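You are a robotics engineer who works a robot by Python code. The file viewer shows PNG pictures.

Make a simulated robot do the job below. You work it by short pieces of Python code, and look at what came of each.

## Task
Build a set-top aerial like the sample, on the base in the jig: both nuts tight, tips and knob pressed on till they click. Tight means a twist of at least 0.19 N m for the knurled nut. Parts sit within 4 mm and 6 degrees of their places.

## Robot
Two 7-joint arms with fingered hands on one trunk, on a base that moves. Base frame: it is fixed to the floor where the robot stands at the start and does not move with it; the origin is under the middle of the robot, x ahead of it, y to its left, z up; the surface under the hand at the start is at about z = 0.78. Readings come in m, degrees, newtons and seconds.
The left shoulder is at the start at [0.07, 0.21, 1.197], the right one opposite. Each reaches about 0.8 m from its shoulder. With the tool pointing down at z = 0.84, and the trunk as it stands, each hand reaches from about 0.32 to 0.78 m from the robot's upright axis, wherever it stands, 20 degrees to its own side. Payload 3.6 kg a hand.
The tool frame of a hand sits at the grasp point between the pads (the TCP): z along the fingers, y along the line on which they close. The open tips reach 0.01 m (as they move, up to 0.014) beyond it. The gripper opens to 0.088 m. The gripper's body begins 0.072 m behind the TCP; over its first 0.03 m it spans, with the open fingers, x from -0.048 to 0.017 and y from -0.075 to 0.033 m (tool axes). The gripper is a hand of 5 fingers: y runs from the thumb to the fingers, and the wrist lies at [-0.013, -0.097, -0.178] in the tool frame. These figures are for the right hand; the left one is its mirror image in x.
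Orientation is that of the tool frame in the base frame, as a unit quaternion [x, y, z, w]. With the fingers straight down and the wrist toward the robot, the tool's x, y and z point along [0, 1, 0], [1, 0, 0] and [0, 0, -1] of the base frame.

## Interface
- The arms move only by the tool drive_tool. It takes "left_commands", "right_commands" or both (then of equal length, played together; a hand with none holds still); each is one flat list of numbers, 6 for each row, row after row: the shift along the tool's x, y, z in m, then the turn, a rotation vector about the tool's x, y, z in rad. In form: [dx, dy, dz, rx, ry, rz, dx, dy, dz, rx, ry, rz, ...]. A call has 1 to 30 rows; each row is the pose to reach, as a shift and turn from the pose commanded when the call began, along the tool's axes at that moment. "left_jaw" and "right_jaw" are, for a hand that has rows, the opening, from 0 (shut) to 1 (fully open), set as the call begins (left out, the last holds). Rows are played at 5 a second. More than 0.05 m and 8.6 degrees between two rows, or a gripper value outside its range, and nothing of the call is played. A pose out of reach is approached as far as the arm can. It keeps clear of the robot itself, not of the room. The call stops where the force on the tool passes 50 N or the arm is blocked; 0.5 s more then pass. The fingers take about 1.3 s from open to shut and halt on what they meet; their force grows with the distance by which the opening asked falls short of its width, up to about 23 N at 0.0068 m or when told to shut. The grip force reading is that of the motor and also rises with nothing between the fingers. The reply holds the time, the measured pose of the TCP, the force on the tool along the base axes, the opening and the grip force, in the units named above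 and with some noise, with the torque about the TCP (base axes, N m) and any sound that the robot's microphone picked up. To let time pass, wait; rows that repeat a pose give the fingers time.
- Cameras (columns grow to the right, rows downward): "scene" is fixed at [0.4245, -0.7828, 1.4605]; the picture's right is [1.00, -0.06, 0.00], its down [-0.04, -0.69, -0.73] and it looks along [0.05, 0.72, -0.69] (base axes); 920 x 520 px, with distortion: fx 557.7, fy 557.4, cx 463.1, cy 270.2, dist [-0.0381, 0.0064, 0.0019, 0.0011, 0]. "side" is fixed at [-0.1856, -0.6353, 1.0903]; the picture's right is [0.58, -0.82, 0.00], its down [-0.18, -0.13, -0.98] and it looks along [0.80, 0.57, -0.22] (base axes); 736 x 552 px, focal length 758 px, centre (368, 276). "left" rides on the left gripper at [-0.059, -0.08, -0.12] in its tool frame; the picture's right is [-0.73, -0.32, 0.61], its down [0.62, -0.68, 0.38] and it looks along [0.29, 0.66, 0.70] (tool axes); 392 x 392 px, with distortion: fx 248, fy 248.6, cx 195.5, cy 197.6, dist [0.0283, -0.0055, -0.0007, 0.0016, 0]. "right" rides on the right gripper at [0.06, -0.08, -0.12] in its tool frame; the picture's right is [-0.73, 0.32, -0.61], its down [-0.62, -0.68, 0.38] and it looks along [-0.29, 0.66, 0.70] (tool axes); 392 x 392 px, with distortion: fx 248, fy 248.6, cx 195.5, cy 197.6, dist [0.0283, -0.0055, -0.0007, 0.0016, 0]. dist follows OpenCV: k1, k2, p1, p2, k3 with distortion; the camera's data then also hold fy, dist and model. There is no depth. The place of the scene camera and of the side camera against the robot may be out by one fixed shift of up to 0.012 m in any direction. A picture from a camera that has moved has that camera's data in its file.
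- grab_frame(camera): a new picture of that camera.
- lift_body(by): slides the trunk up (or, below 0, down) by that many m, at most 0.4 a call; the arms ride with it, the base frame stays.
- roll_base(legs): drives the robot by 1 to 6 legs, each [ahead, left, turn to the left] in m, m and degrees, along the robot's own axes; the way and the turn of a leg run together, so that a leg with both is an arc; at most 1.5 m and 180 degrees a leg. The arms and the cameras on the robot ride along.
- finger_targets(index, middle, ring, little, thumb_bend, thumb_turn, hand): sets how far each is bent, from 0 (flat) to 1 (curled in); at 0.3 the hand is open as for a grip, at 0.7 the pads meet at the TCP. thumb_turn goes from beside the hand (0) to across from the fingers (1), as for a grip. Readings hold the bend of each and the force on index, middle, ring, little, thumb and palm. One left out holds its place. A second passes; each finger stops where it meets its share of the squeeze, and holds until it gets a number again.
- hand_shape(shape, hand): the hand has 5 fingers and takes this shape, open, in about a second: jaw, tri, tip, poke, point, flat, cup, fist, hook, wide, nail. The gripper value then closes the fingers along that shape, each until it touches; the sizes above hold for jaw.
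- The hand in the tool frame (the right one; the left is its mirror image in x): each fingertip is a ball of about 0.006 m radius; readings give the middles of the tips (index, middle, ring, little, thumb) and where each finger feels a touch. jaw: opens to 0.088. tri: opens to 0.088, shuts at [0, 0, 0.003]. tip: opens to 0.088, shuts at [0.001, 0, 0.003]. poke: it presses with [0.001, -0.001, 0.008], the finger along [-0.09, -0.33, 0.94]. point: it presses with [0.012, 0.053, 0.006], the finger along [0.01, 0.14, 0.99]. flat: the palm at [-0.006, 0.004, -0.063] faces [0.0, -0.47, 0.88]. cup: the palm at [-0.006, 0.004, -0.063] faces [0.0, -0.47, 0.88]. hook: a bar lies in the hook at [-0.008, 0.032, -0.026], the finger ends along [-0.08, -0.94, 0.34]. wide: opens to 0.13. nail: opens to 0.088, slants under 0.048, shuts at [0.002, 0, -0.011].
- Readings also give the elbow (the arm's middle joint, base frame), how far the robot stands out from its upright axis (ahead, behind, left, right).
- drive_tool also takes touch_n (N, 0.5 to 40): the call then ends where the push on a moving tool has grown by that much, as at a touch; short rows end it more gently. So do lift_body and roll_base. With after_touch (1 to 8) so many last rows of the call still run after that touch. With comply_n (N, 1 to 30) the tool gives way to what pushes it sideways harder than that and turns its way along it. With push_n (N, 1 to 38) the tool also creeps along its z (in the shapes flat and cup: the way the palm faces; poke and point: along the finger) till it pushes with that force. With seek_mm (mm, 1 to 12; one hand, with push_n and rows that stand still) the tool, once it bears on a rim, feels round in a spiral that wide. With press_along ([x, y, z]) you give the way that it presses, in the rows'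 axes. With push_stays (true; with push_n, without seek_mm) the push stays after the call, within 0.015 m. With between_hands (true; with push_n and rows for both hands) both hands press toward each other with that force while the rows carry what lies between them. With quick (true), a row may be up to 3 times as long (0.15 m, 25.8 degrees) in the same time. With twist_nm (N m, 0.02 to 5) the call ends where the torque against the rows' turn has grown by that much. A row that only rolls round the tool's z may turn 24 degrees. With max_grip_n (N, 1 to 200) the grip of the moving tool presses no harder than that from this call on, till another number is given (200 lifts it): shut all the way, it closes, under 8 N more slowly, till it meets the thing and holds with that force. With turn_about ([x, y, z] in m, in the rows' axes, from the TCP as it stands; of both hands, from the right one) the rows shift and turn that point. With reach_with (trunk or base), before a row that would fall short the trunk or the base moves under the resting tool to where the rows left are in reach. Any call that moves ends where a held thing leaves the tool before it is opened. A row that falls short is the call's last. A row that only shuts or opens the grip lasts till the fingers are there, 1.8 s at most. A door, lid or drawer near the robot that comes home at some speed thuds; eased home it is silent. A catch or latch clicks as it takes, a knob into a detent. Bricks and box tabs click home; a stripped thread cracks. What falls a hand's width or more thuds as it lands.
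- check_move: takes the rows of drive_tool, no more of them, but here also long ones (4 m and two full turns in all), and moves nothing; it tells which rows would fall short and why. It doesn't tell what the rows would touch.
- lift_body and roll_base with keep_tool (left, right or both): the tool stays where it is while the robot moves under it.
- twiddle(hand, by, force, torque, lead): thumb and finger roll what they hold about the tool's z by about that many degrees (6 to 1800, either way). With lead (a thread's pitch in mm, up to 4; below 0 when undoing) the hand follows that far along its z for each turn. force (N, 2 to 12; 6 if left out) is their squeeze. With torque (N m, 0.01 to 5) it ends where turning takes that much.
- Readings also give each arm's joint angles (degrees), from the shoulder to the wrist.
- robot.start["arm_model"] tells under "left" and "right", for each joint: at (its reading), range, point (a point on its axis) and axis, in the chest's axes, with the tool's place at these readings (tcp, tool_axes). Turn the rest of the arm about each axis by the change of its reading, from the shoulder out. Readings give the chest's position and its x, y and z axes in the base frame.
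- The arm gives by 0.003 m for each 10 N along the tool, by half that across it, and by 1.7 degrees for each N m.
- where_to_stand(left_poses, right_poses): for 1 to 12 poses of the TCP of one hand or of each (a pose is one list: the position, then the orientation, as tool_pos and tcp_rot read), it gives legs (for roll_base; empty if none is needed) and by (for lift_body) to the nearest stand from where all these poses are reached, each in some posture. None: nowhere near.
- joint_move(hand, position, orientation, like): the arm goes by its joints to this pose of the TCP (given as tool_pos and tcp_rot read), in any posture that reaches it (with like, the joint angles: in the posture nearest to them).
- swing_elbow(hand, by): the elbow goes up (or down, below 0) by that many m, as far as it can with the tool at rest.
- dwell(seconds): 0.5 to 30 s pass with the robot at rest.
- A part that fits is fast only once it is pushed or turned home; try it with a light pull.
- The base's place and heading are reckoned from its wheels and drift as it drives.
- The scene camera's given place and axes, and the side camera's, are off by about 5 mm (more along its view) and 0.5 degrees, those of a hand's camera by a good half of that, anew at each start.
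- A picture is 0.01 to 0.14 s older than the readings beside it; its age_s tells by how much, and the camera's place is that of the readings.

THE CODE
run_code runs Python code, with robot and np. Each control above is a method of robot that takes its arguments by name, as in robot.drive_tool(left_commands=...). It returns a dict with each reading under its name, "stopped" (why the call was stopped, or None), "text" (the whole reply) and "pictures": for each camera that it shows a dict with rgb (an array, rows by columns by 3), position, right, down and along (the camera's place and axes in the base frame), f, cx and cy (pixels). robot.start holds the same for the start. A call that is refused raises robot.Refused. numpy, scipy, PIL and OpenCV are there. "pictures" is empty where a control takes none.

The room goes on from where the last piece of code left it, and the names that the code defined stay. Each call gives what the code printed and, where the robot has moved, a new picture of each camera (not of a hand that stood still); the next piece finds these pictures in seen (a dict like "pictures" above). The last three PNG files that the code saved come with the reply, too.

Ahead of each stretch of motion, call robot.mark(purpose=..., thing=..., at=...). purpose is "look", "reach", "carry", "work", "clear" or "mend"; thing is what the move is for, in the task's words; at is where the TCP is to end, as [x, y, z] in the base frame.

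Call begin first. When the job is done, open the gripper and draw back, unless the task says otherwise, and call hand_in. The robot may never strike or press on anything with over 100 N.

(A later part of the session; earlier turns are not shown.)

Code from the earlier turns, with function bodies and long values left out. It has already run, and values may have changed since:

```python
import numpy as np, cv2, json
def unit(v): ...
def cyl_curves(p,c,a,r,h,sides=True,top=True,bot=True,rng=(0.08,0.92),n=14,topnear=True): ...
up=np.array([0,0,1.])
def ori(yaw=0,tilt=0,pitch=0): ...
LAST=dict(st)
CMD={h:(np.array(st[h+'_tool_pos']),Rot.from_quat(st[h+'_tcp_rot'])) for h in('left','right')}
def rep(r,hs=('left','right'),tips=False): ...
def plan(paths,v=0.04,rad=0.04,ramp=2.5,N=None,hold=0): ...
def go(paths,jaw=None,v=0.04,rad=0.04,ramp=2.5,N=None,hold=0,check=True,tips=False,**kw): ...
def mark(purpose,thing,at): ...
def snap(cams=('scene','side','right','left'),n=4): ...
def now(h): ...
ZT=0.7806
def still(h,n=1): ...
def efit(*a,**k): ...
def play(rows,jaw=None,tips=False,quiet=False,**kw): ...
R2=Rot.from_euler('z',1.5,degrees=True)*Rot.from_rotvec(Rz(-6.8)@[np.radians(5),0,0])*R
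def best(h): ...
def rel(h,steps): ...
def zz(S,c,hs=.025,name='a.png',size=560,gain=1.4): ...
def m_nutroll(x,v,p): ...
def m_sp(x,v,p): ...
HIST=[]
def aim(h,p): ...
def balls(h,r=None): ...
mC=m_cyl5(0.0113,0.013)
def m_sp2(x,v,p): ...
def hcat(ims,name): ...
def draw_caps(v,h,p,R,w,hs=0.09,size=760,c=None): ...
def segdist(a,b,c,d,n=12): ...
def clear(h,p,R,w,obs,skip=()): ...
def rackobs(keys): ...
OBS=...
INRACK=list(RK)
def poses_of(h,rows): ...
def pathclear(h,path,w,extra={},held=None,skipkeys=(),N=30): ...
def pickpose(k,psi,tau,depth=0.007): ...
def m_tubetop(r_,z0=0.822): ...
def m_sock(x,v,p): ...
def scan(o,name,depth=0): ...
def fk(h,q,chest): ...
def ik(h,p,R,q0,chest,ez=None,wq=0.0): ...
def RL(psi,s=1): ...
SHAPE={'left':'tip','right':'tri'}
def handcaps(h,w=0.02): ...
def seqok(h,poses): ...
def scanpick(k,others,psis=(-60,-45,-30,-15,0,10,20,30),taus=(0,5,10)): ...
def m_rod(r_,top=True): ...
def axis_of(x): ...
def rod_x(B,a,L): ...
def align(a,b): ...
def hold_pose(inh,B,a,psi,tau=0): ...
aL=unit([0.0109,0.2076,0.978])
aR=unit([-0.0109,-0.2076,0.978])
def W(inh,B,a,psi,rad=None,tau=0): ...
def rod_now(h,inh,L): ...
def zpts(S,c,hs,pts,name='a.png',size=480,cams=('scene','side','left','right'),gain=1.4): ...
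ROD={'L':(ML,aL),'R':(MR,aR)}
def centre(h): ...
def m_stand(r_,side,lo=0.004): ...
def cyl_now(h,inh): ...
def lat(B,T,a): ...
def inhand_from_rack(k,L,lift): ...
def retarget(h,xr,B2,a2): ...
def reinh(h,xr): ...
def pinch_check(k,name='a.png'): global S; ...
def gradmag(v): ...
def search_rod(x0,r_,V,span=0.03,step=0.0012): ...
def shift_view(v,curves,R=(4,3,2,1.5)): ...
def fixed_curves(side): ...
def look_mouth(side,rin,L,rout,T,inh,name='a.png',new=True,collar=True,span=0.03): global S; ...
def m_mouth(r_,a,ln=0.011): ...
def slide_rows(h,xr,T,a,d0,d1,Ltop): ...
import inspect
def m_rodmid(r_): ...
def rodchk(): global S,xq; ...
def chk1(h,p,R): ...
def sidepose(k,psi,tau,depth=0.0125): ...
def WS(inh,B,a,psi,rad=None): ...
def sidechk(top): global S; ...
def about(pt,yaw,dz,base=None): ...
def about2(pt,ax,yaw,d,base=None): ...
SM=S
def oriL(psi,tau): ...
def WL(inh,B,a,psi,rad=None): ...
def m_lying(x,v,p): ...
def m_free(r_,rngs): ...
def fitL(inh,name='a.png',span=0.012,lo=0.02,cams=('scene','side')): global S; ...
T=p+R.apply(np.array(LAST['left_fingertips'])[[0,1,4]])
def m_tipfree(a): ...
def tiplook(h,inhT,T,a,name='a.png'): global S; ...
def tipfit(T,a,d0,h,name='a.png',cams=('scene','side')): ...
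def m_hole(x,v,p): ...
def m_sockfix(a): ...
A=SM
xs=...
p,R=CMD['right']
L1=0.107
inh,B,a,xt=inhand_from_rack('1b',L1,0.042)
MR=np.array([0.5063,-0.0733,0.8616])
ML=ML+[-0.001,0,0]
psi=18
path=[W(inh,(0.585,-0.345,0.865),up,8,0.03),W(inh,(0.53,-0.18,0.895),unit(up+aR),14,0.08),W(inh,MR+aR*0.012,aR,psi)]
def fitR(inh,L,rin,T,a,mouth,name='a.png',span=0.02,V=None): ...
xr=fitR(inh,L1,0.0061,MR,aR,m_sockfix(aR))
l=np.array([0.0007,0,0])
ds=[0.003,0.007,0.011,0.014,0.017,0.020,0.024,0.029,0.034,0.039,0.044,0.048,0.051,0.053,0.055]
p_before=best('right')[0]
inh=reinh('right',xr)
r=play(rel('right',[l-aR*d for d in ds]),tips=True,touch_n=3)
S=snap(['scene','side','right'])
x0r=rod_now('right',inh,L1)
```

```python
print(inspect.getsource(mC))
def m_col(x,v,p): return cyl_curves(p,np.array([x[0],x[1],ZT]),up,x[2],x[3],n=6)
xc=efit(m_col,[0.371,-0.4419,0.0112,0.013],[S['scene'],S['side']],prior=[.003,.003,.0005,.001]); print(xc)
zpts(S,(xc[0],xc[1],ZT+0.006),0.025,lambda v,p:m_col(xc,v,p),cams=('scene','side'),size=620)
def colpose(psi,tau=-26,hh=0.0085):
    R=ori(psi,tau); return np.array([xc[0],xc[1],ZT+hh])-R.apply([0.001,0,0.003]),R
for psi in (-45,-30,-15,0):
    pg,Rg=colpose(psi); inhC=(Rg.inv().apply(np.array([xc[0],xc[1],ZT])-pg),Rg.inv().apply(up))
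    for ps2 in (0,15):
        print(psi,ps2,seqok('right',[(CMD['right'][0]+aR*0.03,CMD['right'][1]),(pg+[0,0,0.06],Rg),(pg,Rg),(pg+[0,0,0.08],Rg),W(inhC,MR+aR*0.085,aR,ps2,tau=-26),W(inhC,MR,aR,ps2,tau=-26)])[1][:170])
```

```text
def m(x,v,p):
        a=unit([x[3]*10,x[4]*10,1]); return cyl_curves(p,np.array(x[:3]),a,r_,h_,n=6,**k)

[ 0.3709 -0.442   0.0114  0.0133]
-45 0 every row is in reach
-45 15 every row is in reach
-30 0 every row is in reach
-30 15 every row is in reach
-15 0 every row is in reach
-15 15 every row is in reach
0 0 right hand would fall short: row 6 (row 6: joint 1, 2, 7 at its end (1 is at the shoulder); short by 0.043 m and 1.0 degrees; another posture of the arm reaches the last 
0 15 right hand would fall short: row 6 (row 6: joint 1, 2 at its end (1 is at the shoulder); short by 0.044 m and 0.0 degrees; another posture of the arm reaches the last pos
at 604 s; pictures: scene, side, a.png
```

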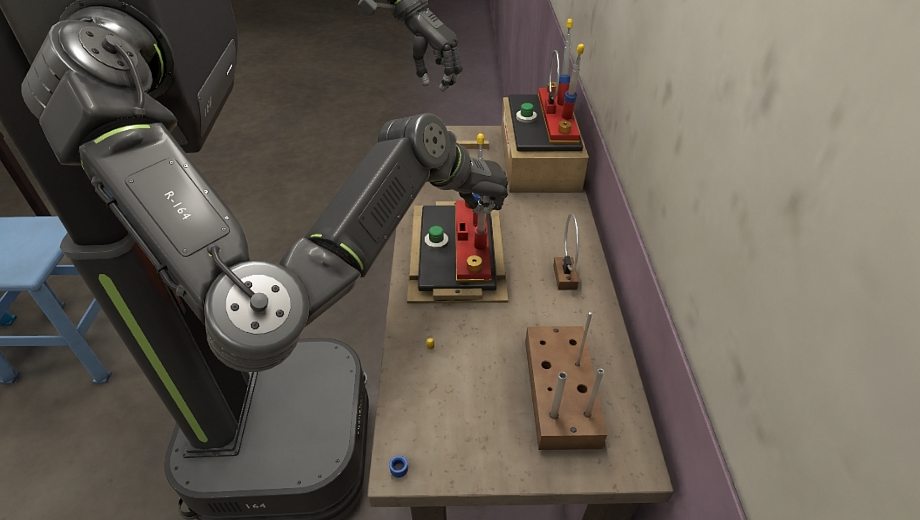

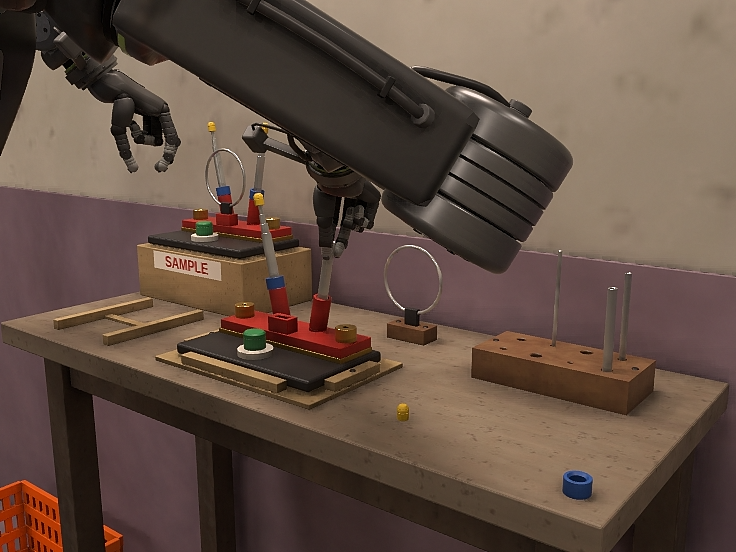

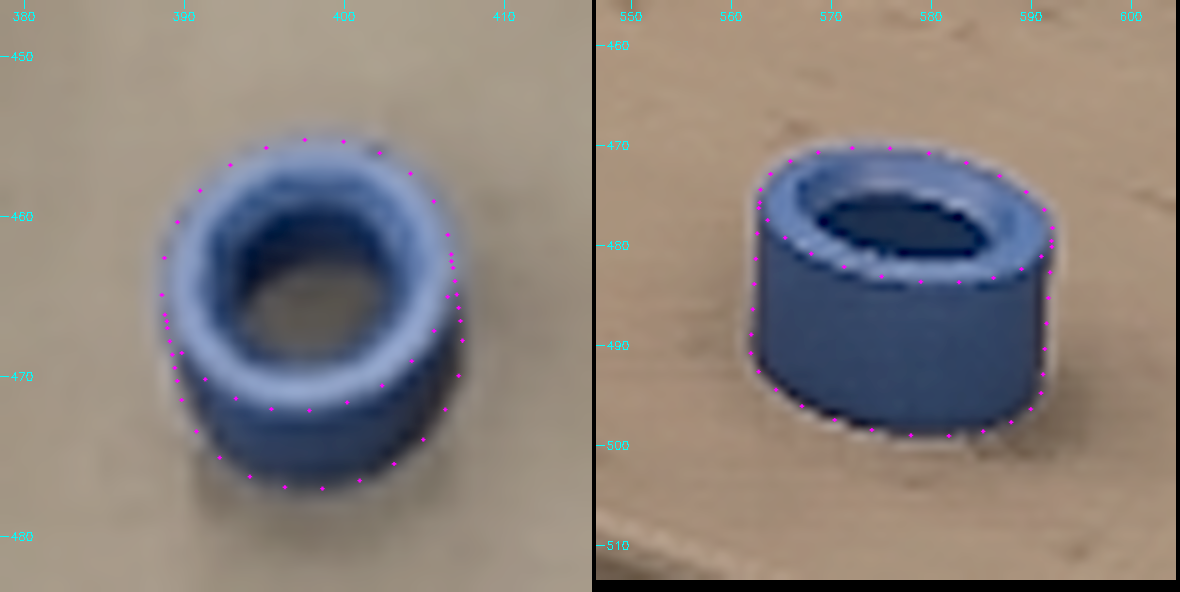

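```python
T1R=MR+aR*0.0705; OBS['rodR']=(tuple(MR),tuple(T1R),0.0062)
pg,Rg=colpose(-25)
p,R=CMD['right']
mark('clear','widest tube of the right whip',p+aR*0.025)
path=[(p+aR*0.028,R,0.012),((0.44,-0.27,0.92),ori(-5,-18),0.12),(pg+[0,0,0.045],Rg)]
pathclear('right',path,0.022)
rows=plan({'right':path},v=0.04)['right']; rows=np.vstack([np.zeros((1,6)),rows])
c=robot.check_move(right_commands=[float(x) for x in rows.ravel()]); assert 'every row' in c['text'], c['text']
mark('reach','right blue collar',pg+[0,0,0.045])
r=play({'right':rows},jaw={'right':0.024},tips=True); print(r['right_elbow'])
r=robot.hand_shape(shape='tip',hand='right'); SHAPE['right']='tip'; rep(r,['right'],True)
S=snap(['scene','side','right']); HIST.append(S)
xs=efit(m_stand(0.0061,'R'),[*T1R,*MR[:2]],[S['scene'],S['side']],prior=[.002,.002,.002,.001,.001]); print(xs,lat(xs[:3],MR,aR))
zpts(S,MR+aR*0.04,0.05,lambda v,p:m_stand(0.0061,'R')(xs,v,p),cams=('scene','side'),size=620,name='b.png')
xh=efit(m_col,xc,[S['right']],prior=[.003,.003,.0001,.0001]); print('hand cam',xh,xc)
zpts(S,(xc[0],xc[1],ZT+0.006),0.025,lambda v,p:m_col(xh,v,p),cams=('scene','side','right'),size=620)
```

```text
clear mm [(np.float64(4.6), 0, 'rodR', 0), (np.float64(119.8), 0, 'nutR', 11), (np.float64(123.0), 8, '2b', 19)]
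t 609.3 stopped: None
   right joints allow a turn about the tool's z of [170.0, -50.0]
  right [ 0.3683 -0.4457  0.8369] err mm [-1.7 -1.7  0.5] deg [0.19 0.03 0.38] F [-0.5, 0.8, 0.3] T [-0.01, -0.02, 0.01] open 0.0248 grip 0.1 [0.0, 0.0, 0.0, 0.0, 0.0, 0.0]
    tips [[0.0081, 0.0184, 0.0029], [-0.008, 0.0163, 0.0036], [-0.0216, -0.0066, -0.0466], [-0.0311, -0.0073, -0.0516], [-0.0003, -0.0179, 0.002]] joints [75.1, 101.5, -119.8, 111.7, -165.0, 8.3, -75.2]
[0.0326, -0.5164, 1.1922]
t 610.2 stopped: None
  right [ 0.3682 -0.4454  0.8371] err mm [-1.8 -1.4  0.7] deg [0.19 0.03 0.38] F [-0.6, 0.0, -1.0] T [-0.02, -0.02, 0.03] open 0.0831 grip 0.0 [0.0, 0.0, 0.0, 0.0, 0.0, 0.0]
    tips [[0.0013, 0.049, 0.0016], [-0.0076, -0.003, -0.0361], [-0.0216, -0.0066, -0.0466], [-0.0311, -0.0073, -0.0516], [0.0003, -0.0492, 0.0021]] joints [75.1, 101.5, -119.8, 111.8, -165.0, 8.4, -75.2]
[ 0.5051 -0.0879  0.931   0.5063 -0.074 ] (array([-0.0004,  0.0001,  0.    ]), np.float64(0.07090613616005657))
hand cam [ 0.3707 -0.4418  0.0114  0.0132] [ 0.3709 -0.442   0.0114  0.0133]
at 610 s; pictures: scene, right, side, b.png, a.png
```

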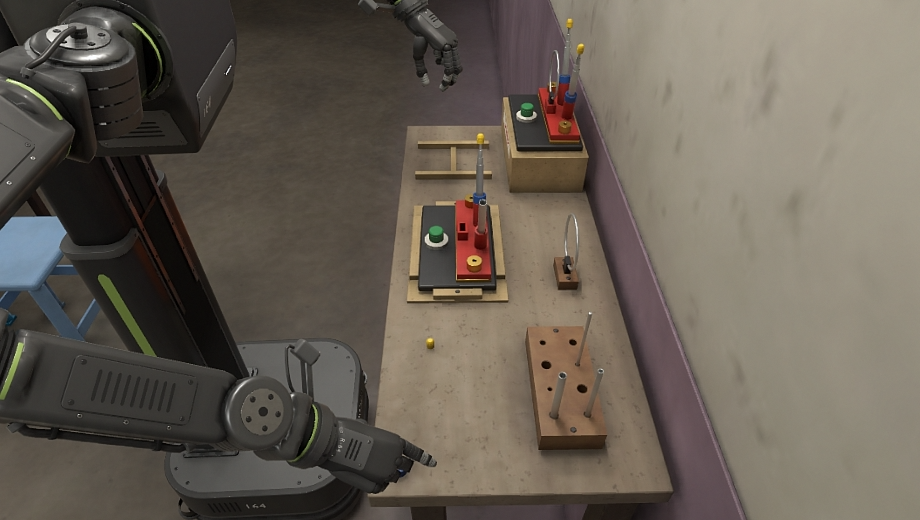

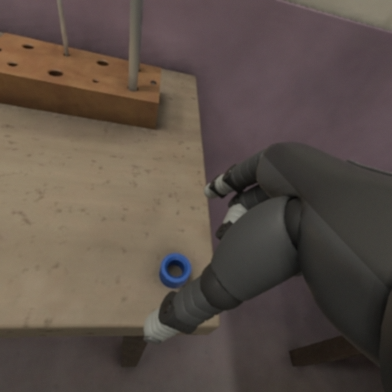

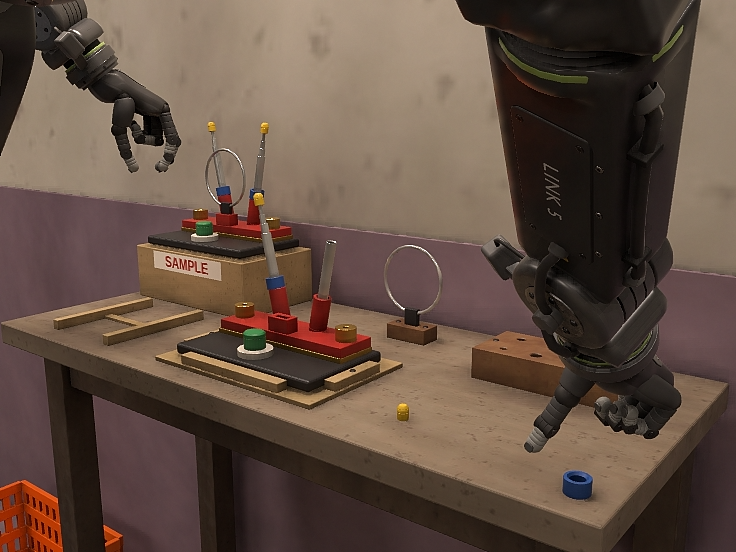

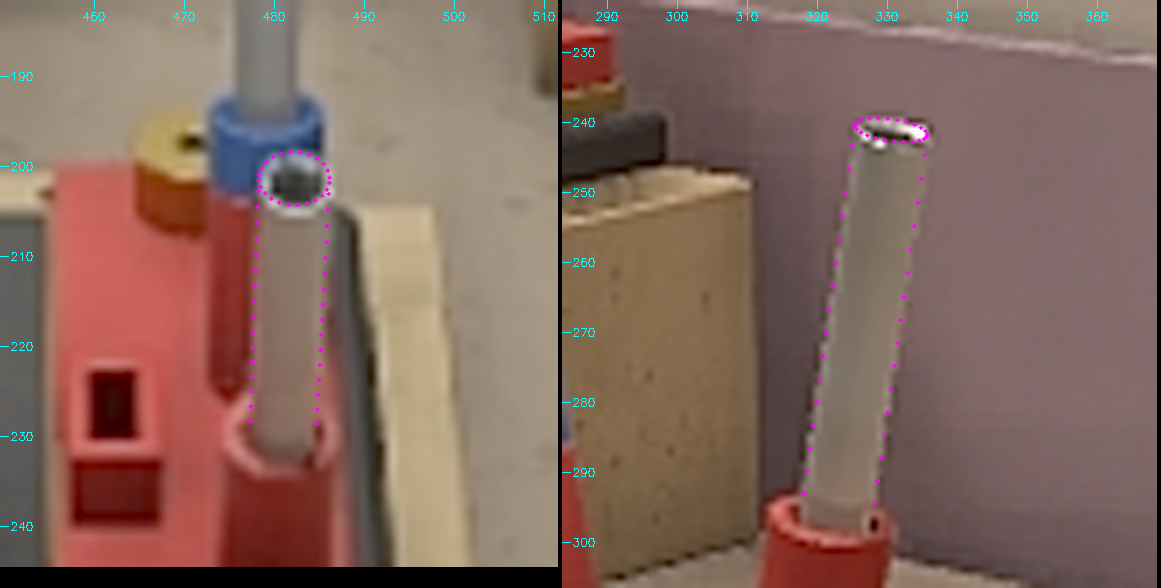

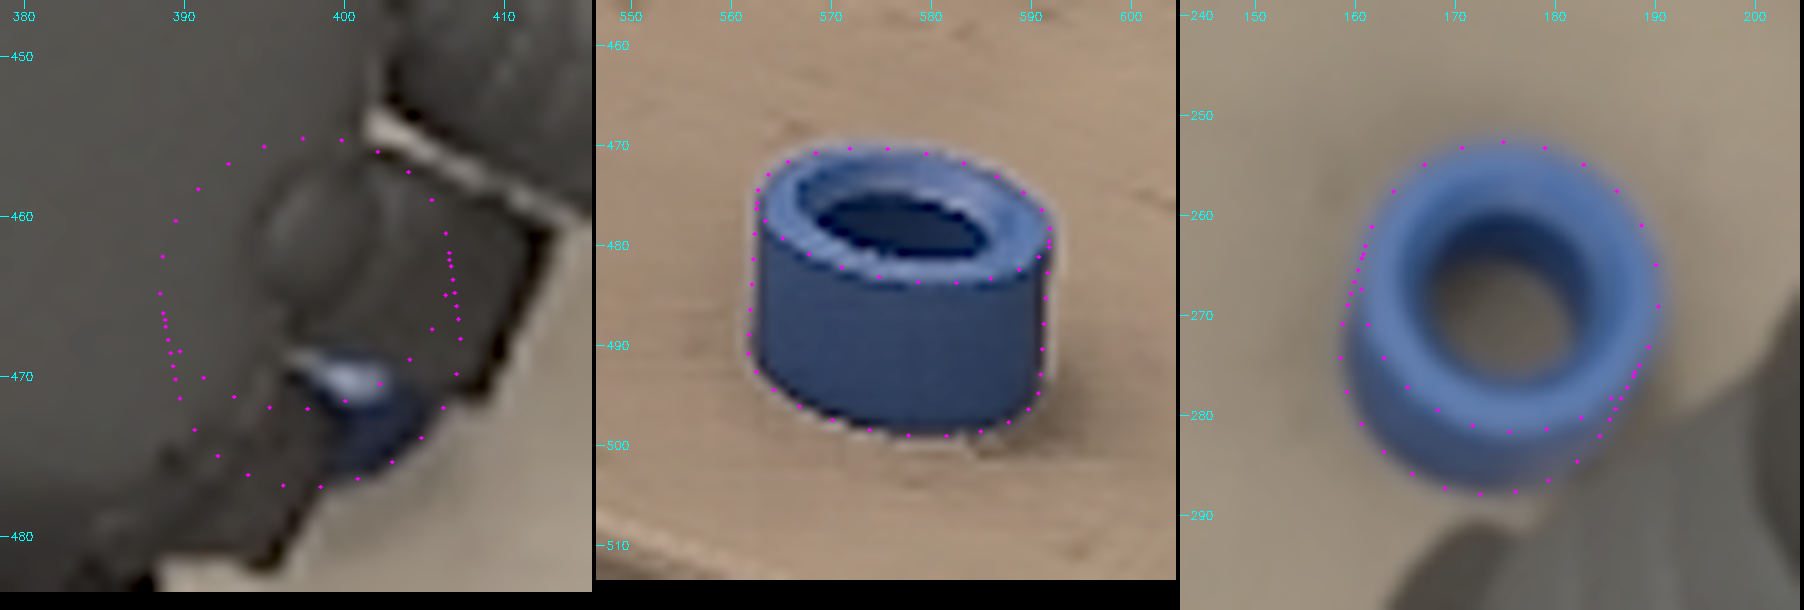

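```python
SL=S; T1R=xs[:3].copy(); a2=unit(T1R-np.array([xs[3],xs[4],MR[2]])); print(a2)
inhC=(Rg.inv().apply(np.array([xc[0],xc[1],ZT])-pg),Rg.inv().apply(up))
print(seqok('right',[(pg,Rg),(pg+[0.01,0.02,0.08],Rg),W(inhC,MR+aR*0.085,aR,10,tau=-26),W(inhC,MR,aR,10,tau=-26)]))
tg=pg+np.array([0.001,0.0008,0.0])
mark('reach','right blue collar',pg)
r=go({'right':[(tg,Rg)]},jaw={'right':0.032},v=0.009,tips=True)
S=snap(['scene','side','right']); HIST.append(S)
p,R=best('right'); T=p+R.apply(np.array(LAST['right_fingertips'])[[0,4]]); cc=np.array([xc[0],xc[1],centre('right')[2]])
print(T,'collar from centre (tool)',(R.inv().apply(cc-centre('right'))*1000).round(1))
xh=efit(m_col,xc,[S['right']],prior=[.003,.003,.0001,.0001]); p2,R2=now('right'); print('hand cam',xh,(R2.inv().apply(np.array([xh[0],xh[1],cc[2]])-p2)*1000).round(1),balls('right')*1000)
zpts(S,(xc[0],xc[1],ZT+0.006),0.03,lambda v,p:m_col(xc,v,p)+[T],cams=('side','right'),size=800)
```

```text
[-0.0173 -0.196   0.9804]
(False, 'right hand would fall short: row 1 (row 1: joint 3, 5 at its end (1 is at the shoulder); short by 0.016 m and 0.0 degrees; another posture of the arm reaches the last pose; with reach_with the robot looks for a place from which the rows are in reach)')
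right hand would fall short: row 6, 7, 8 (row 6: joint 3, 5 at its end (1 is at the shoulder); short by 0.01 m and 0.0 degrees; another posture of the arm reaches the last pose; with reach_with the robot looks for a place from which the rows are in reach)
right fingertips at the last pose, as now bent (base frame): [[0.415, -0.464, 0.791], [0.357, -0.464, 0.821], [0.348, -0.478, 0.826], [0.343, -0.488, 0.826], [0.326, -0.423, 0.791]]
Traceback (most recent call last):
  File "code233", line 6, in <module>
    r=go({'right':[(tg,Rg)]},jaw={'right':0.032},v=0.009,tips=True)
  File "code14", line 60, in go
    if 'fall short' in c['text']: print(c['text']); raise Exception('falls short')
                                                    ^^^^^^^^^^^^^^^^^^^^^^^^^^^^^^
Exception: falls short
at 610 s; pictures: scene, side
```

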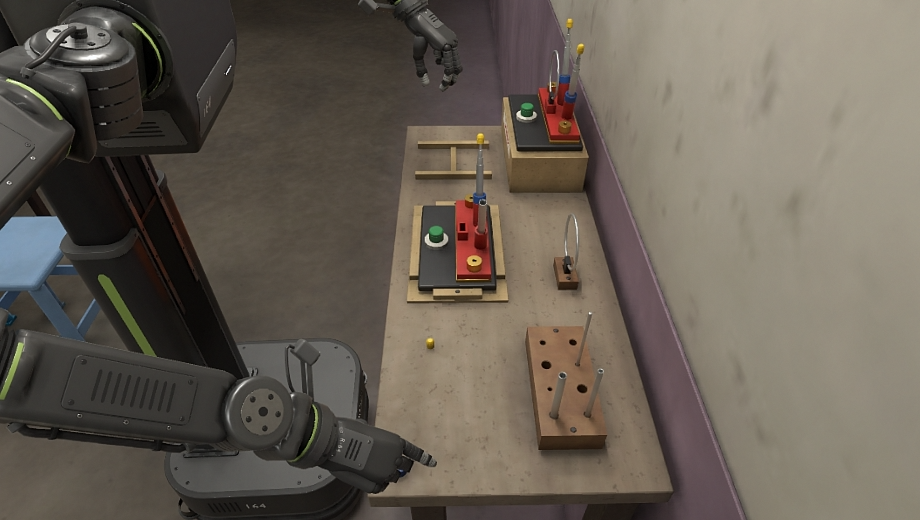

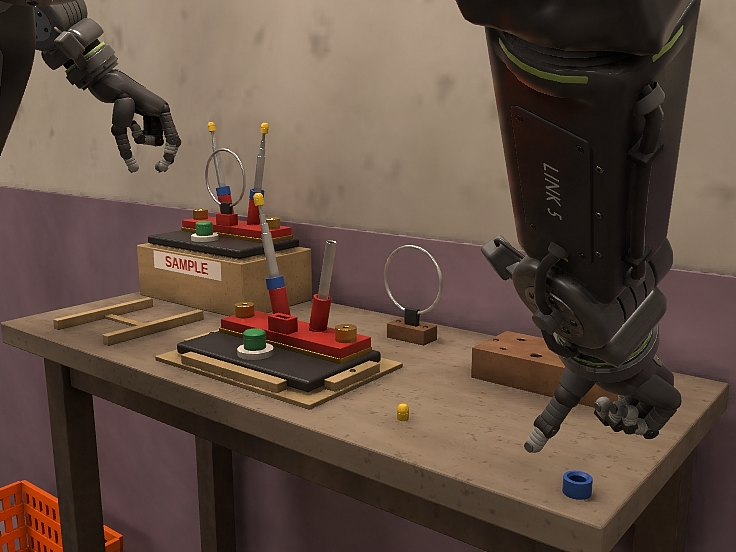

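```python
def chkpath(h,path,v=0.03,extra=()):
    rows=plan({h:path},v=v)[h]; p0,R0_=CMD[h]
    ex=[np.concatenate([R0_.inv().apply(np.array(pp)-p0),(R0_.inv()*RR).as_rotvec()]) for pp,RR in [e[:2] for e in extra]]
    allr=np.vstack([rows]+ex) if ex else rows
    return robot.check_move(**{h+'_commands':[float(x) for x in allr.ravel()]})['text'].split('\n')[0][:170]
for psi in (-65,-55,-45,-35,-15,-5,5):
    pg,Rg=colpose(psi); inhC=(Rg.inv().apply(np.array([xc[0],xc[1],ZT])-pg),Rg.inv().apply(up))
    print(psi,chkpath('right',[(pg+[0,0,0.015],Rg,0.01),(pg,Rg)],0.02,[(pg+[0.0,0.0,0.03],Rg),W(inhC,(0.44,-0.27,0.90),up,(psi+10)/2,tau=-26),W(inhC,MR+aR*0.085,aR,10,tau=-26),W(inhC,MR,aR,10,tau=-26)]))
```

```text
-65 right hand would fall short: row 6, 7, 8, 9, 10, 11, 12, 13, 14, 15, 16, 17 (row 6: joint 3, 5 at its end (1 is at the shoulder); short by 0.003 m and 3.0 degrees; anothe
-55 right hand would fall short: row 6, 7, 8, 9, 10, 11, 12, 13, 14 (row 6: joint 3, 5 at its end (1 is at the shoulder); short by 0.006 m and 4.0 degrees; another posture of
-45 right hand would fall short: row 5, 6, 7, 8, 9, 10, 11 (row 5: joint 3, 5 at its end (1 is at the shoulder); short by 0.006 m and 3.0 degrees; another posture of the arm 
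-35 right hand would fall short: row 4, 5, 6 (row 4: joint 3, 5 at its end (1 is at the shoulder); short by 0.011 m and 3.0 degrees; another posture of the arm reaches the la
-15 every row is in reach
-5 right hand would fall short: row 12, 13 (row 12: joint 1, 5 at its end (1 is at the shoulder); short by 0.024 m and 2.0 degrees; another posture of the arm reaches the la
5 right hand would fall short: row 15, 16 (row 15: joint 1, 5 at its end (1 is at the shoulder); short by 0.025 m and 2.0 degrees; another posture of the arm reaches the la
at 610 s; pictures: scene, side
```

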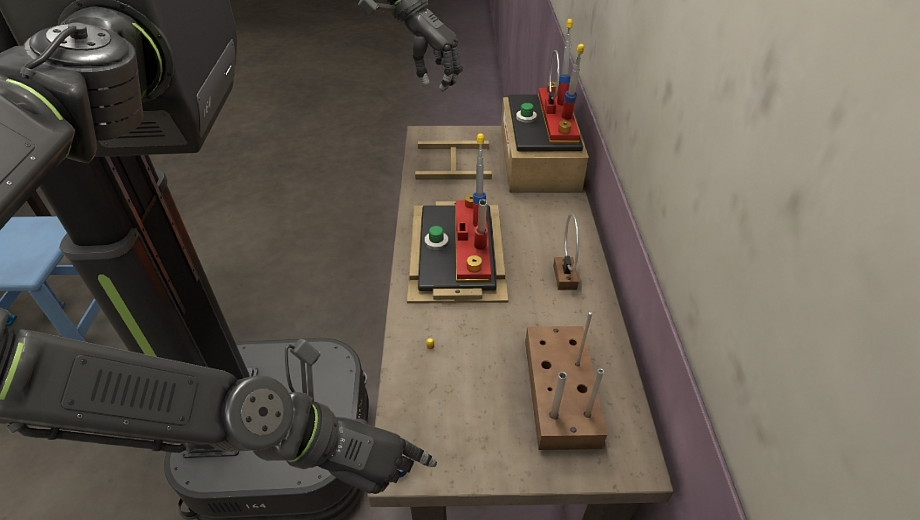

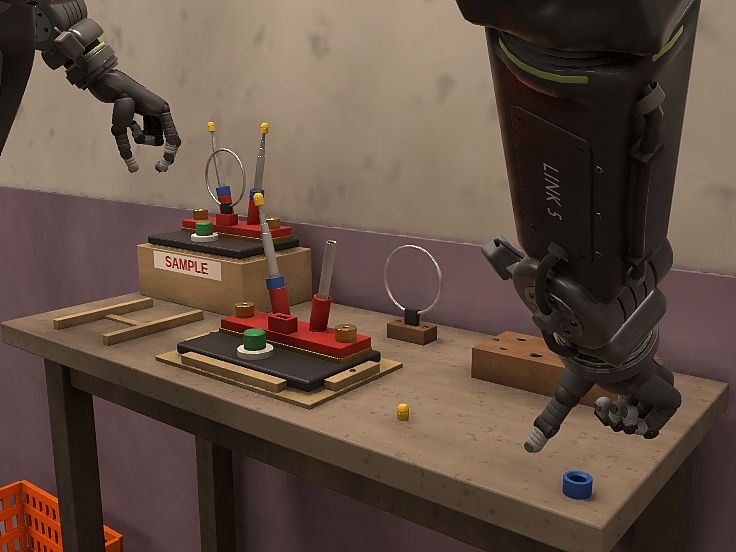

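```python
pg,Rg=colpose(-15); inhC=(Rg.inv().apply(np.array([xc[0],xc[1],ZT])-pg),Rg.inv().apply(up))
tg=pg+np.array([0.0006,0.0005,0.0])
mark('reach','right blue collar',pg)
r=go({'right':[(tg+[0,0,0.018],Rg,0.01),(tg,Rg)]},jaw={'right':0.033},v=0.012,tips=True); print(r['right_elbow'])
def colchk():
    global S
    S=snap(['scene','side','right']); HIST.append(S)
    p,R=best('right'); T=p+R.apply(np.array(LAST['right_fingertips'])[[0,4]]); cc=np.array([xc[0],xc[1],centre('right')[2]])
    print(T,'collar from centre (tool)',(R.inv().apply(cc-centre('right'))*1000).round(1))
    xh=efit(m_col,xc,[S['right']],prior=[.003,.003,.0001,.0001]); p2,R2=now('right'); print('hand cam',xh,(R2.inv().apply(np.array([xh[0],xh[1],cc[2]])-p2)*1000).round(1),balls('right')*1000)
    zpts(S,(xc[0],xc[1],ZT+0.006),0.03,lambda v,p:m_col(xc,v,p)+[T],cams=('side','right'),size=800)
colchk()
```

```text
t 612.6 stopped: None
   right joints allow a turn about the tool's z of [0.0, -90.0]
  right [ 0.3692 -0.4446  0.7935] err mm [-1.7 -1.   2.1] deg [0.33 0.28 0.23] F [0.4, -0.2, -0.3] T [0.03, 0.05, 0.03] open 0.032 grip 0.1 [0.0, 0.0, 0.0, 0.0, 0.0, 0.1]
    tips [[-0.0002, 0.0227, 0.0036], [-0.0074, -0.0032, -0.0384], [-0.0206, -0.0062, -0.0462], [-0.0311, -0.0073, -0.0516], [0.0001, -0.0234, 0.003]] joints [94.5, 94.2, -145.2, 100.1, -140.1, -4.3, -105.8]
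[0.0635, -0.5128, 1.175]
[[ 0.3914 -0.4495  0.7893]
 [ 0.3468 -0.4377  0.7903]] collar from centre (tool) [1.8 1.3 0.9]
hand cam [ 0.3712 -0.4417  0.0113  0.0132] [2.9 1.2 3.9] [-0.05 -0.35  3.3 ]
at 613 s; pictures: scene, right, side, a.png
```

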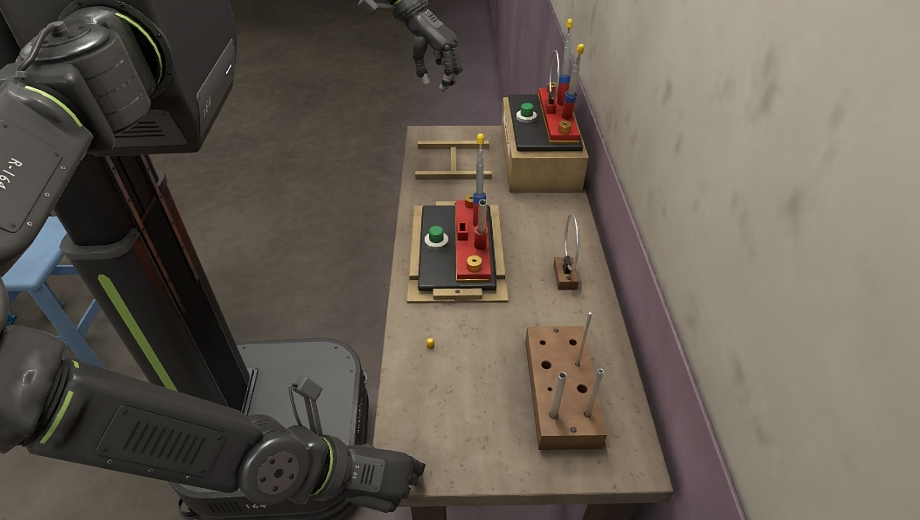

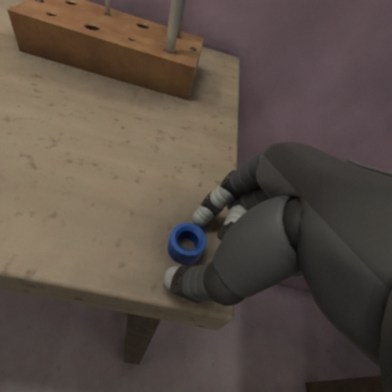

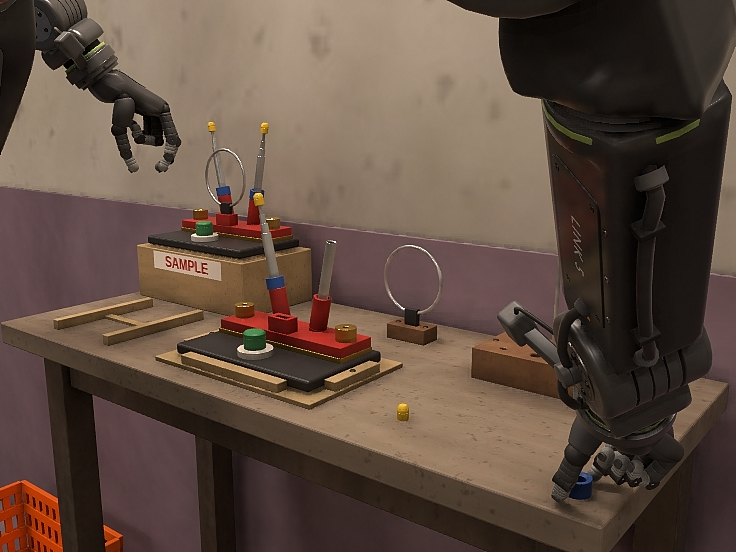

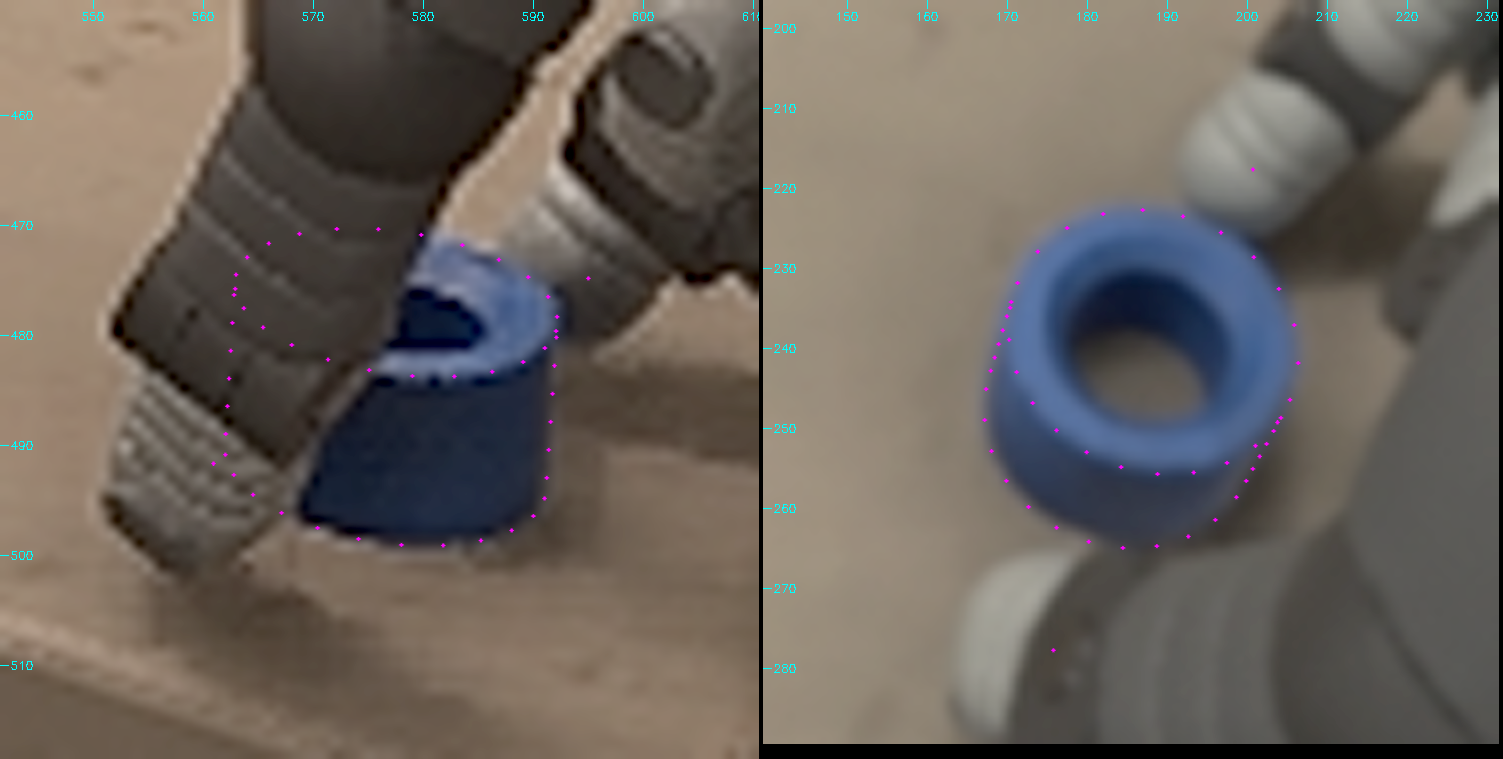

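```python
d=np.array([0.0012,0.0015,-0.0007]); rows=rel('right',[d,d])
c=robot.check_move(right_commands=[float(x) for x in rows['right'].ravel()]); assert 'every row' in c['text'], c['text']
r=play(rows,tips=True); colchk()
```

```text
t 613.2 stopped: None
   right joints allow a turn about the tool's z of [0.0, -90.0]
  right [ 0.3717 -0.4428  0.7912] err mm [-0.4 -0.7  0.5] deg [0.24 0.22 0.21] F [0.6, -0.5, -0.1] T [-0.03, 0.04, -0.02] open 0.032 grip 0.0 [0.0, 0.0, 0.0, 0.0, 0.1, 0.0]
    tips [[-0.0002, 0.0227, 0.0036], [-0.0074, -0.0032, -0.0384], [-0.0206, -0.0062, -0.0462], [-0.0311, -0.0073, -0.0516], [0.0001, -0.0234, 0.003]] joints [97.1, 93.8, -147.7, 100.0, -137.4, -4.2, -108.3]
[[ 0.3937 -0.4482  0.7885]
 [ 0.3492 -0.4364  0.7895]] collar from centre (tool) [ 0.1 -0.6  0.1]
hand cam [ 0.3721 -0.4422  0.0114  0.0133] [0.6 0.3 4.5] [-0.05 -0.35  3.3 ]
at 613 s; pictures: scene, side, a.png
```

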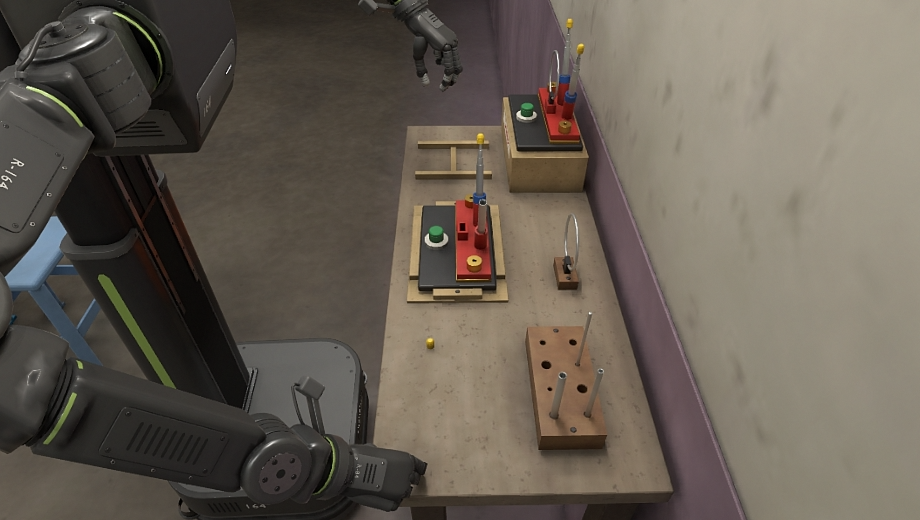

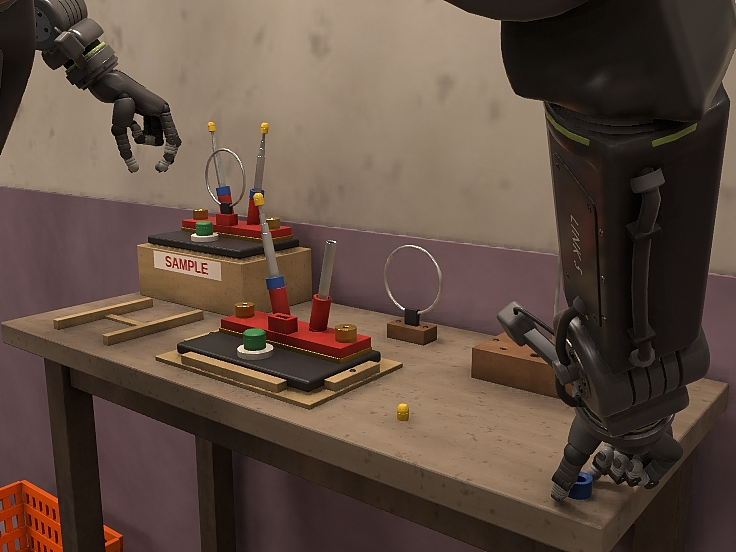

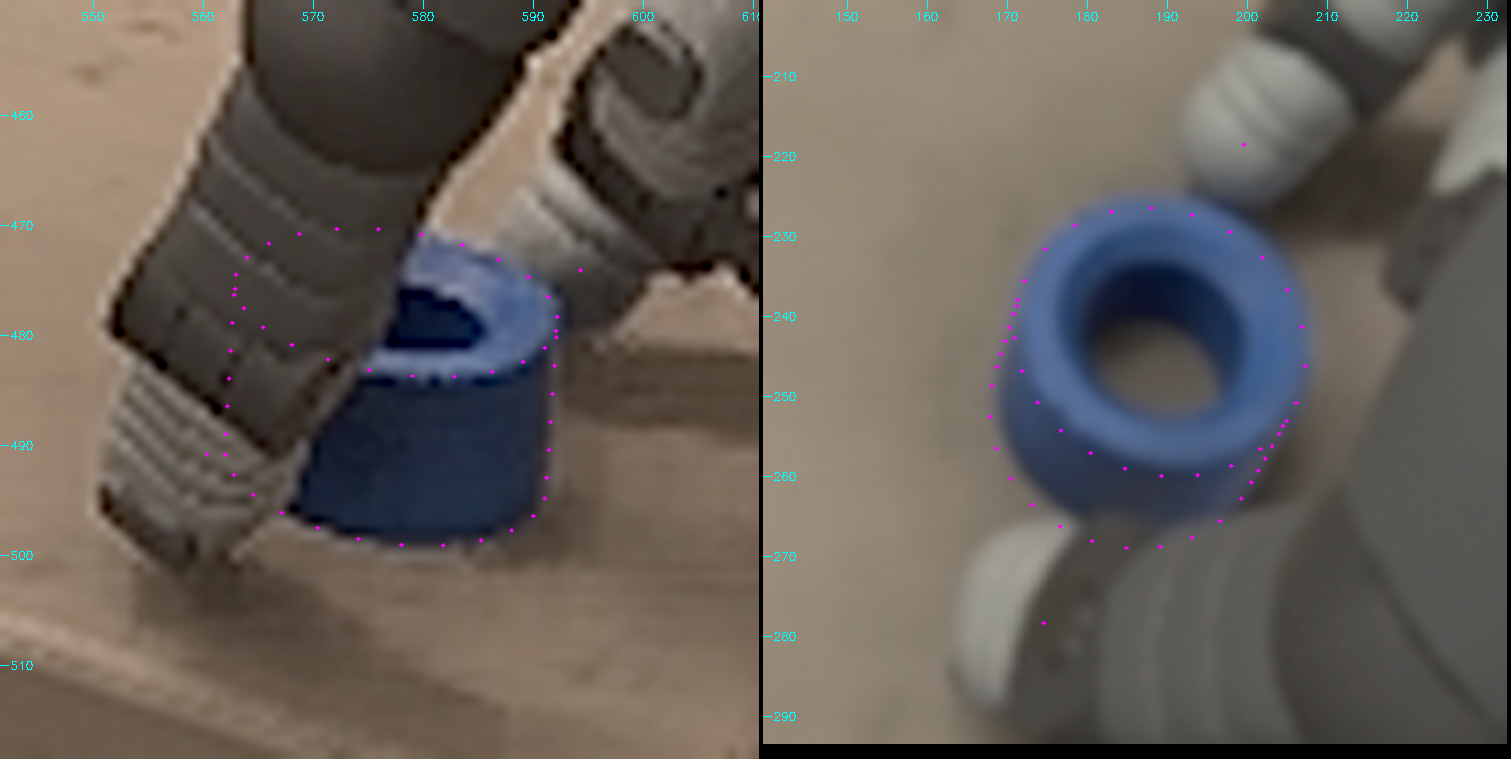

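```python
r=play(still('right',4),jaw={'right':0.0},max_grip_n=7,tips=True)
colchk()
p,R=best('right'); cb=centre('right'); Bc=np.array([cb[0],cb[1],ZT]); print(Bc-[xc[0],xc[1],ZT])
xh=efit(m_col,xc,[S['right'],S['side']],prior=[.003,.003,.0001,.0001]); Bc=np.array([xh[0],xh[1],ZT]); print(xh)
inhC=(R.inv().apply(Bc-p),R.inv().apply(up)); print(inhC)
p0,R0c=CMD['right']
for ps2 in (0,10,20):
    path=[(p0+[0.002,0.004,0.035],R0c,0.02),W(inhC,(0.44,-0.27,0.91),up,(-15+ps2)/2,0.1,tau=-26),W(inhC,T1R+a2*0.022+[-0.003,-0.008,0],a2,ps2,0.015,tau=-26),W(inhC,T1R+a2*0.007,a2,ps2,tau=-26)]
    print(ps2,chkpath('right',path,0.03,[W(inhC,MR+a2*0.035,a2,ps2,tau=-26),W(inhC,MR,a2,ps2,tau=-26)]))
```

```text
t 614.8 stopped: None
   left_mean force [0.0, -0.12, -0.04]
   right_mean force [-0.07, 0.02, 0.19]
   right_touch [[0.0006, 0.0121, 0.0023], None, None, None, [0.0001, -0.0097, 0.0032]]
   right joints allow a turn about the tool's z of [0.0, -90.0]
  right [ 0.3715 -0.4427  0.7912] err mm [-0.6 -0.6  0.5] deg [0.26 0.37 0.25] F [-1.5, -0.4, 0.5] T [0.01, -0.02, -0.02] open 0.0163 grip 7.4 [6.9, 0.0, 0.1, 0.0, 7.0, 0.0]
    tips [[0.0001, 0.0158, 0.0033], [-0.007, -0.0026, -0.045], [-0.0212, -0.0054, -0.0504], [-0.0304, -0.0068, -0.0558], [0.0005, -0.0141, 0.0033]] joints [97.1, 93.8, -147.8, 100.0, -137.3, -4.2, -108.3]
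[[ 0.3869 -0.4461  0.789 ]
 [ 0.3581 -0.4382  0.7894]] collar from centre (tool) [-0.2 -1.6 -0.1]
hand cam [ 0.3734 -0.4432  0.0114  0.0133] [0.1 1.9 4.1] [0.3  0.85 3.3 ]
[ 0.0016 -0.0002  0.    ]
[ 0.373  -0.443   0.0113  0.0136]
(array([-0.0041,  0.0016,  0.0107]), array([ 0.4417, -0.0082, -0.8971]))
0 every row is in reach
10 every row is in reach
20 right hand would fall short: row 18, 19 (row 18: joint 1, 2 at its end (1 is at the shoulder); short by 0.01 m and 0.0 degrees; another posture of the arm reaches the las
at 615 s; pictures: scene, right, side, a.png
```

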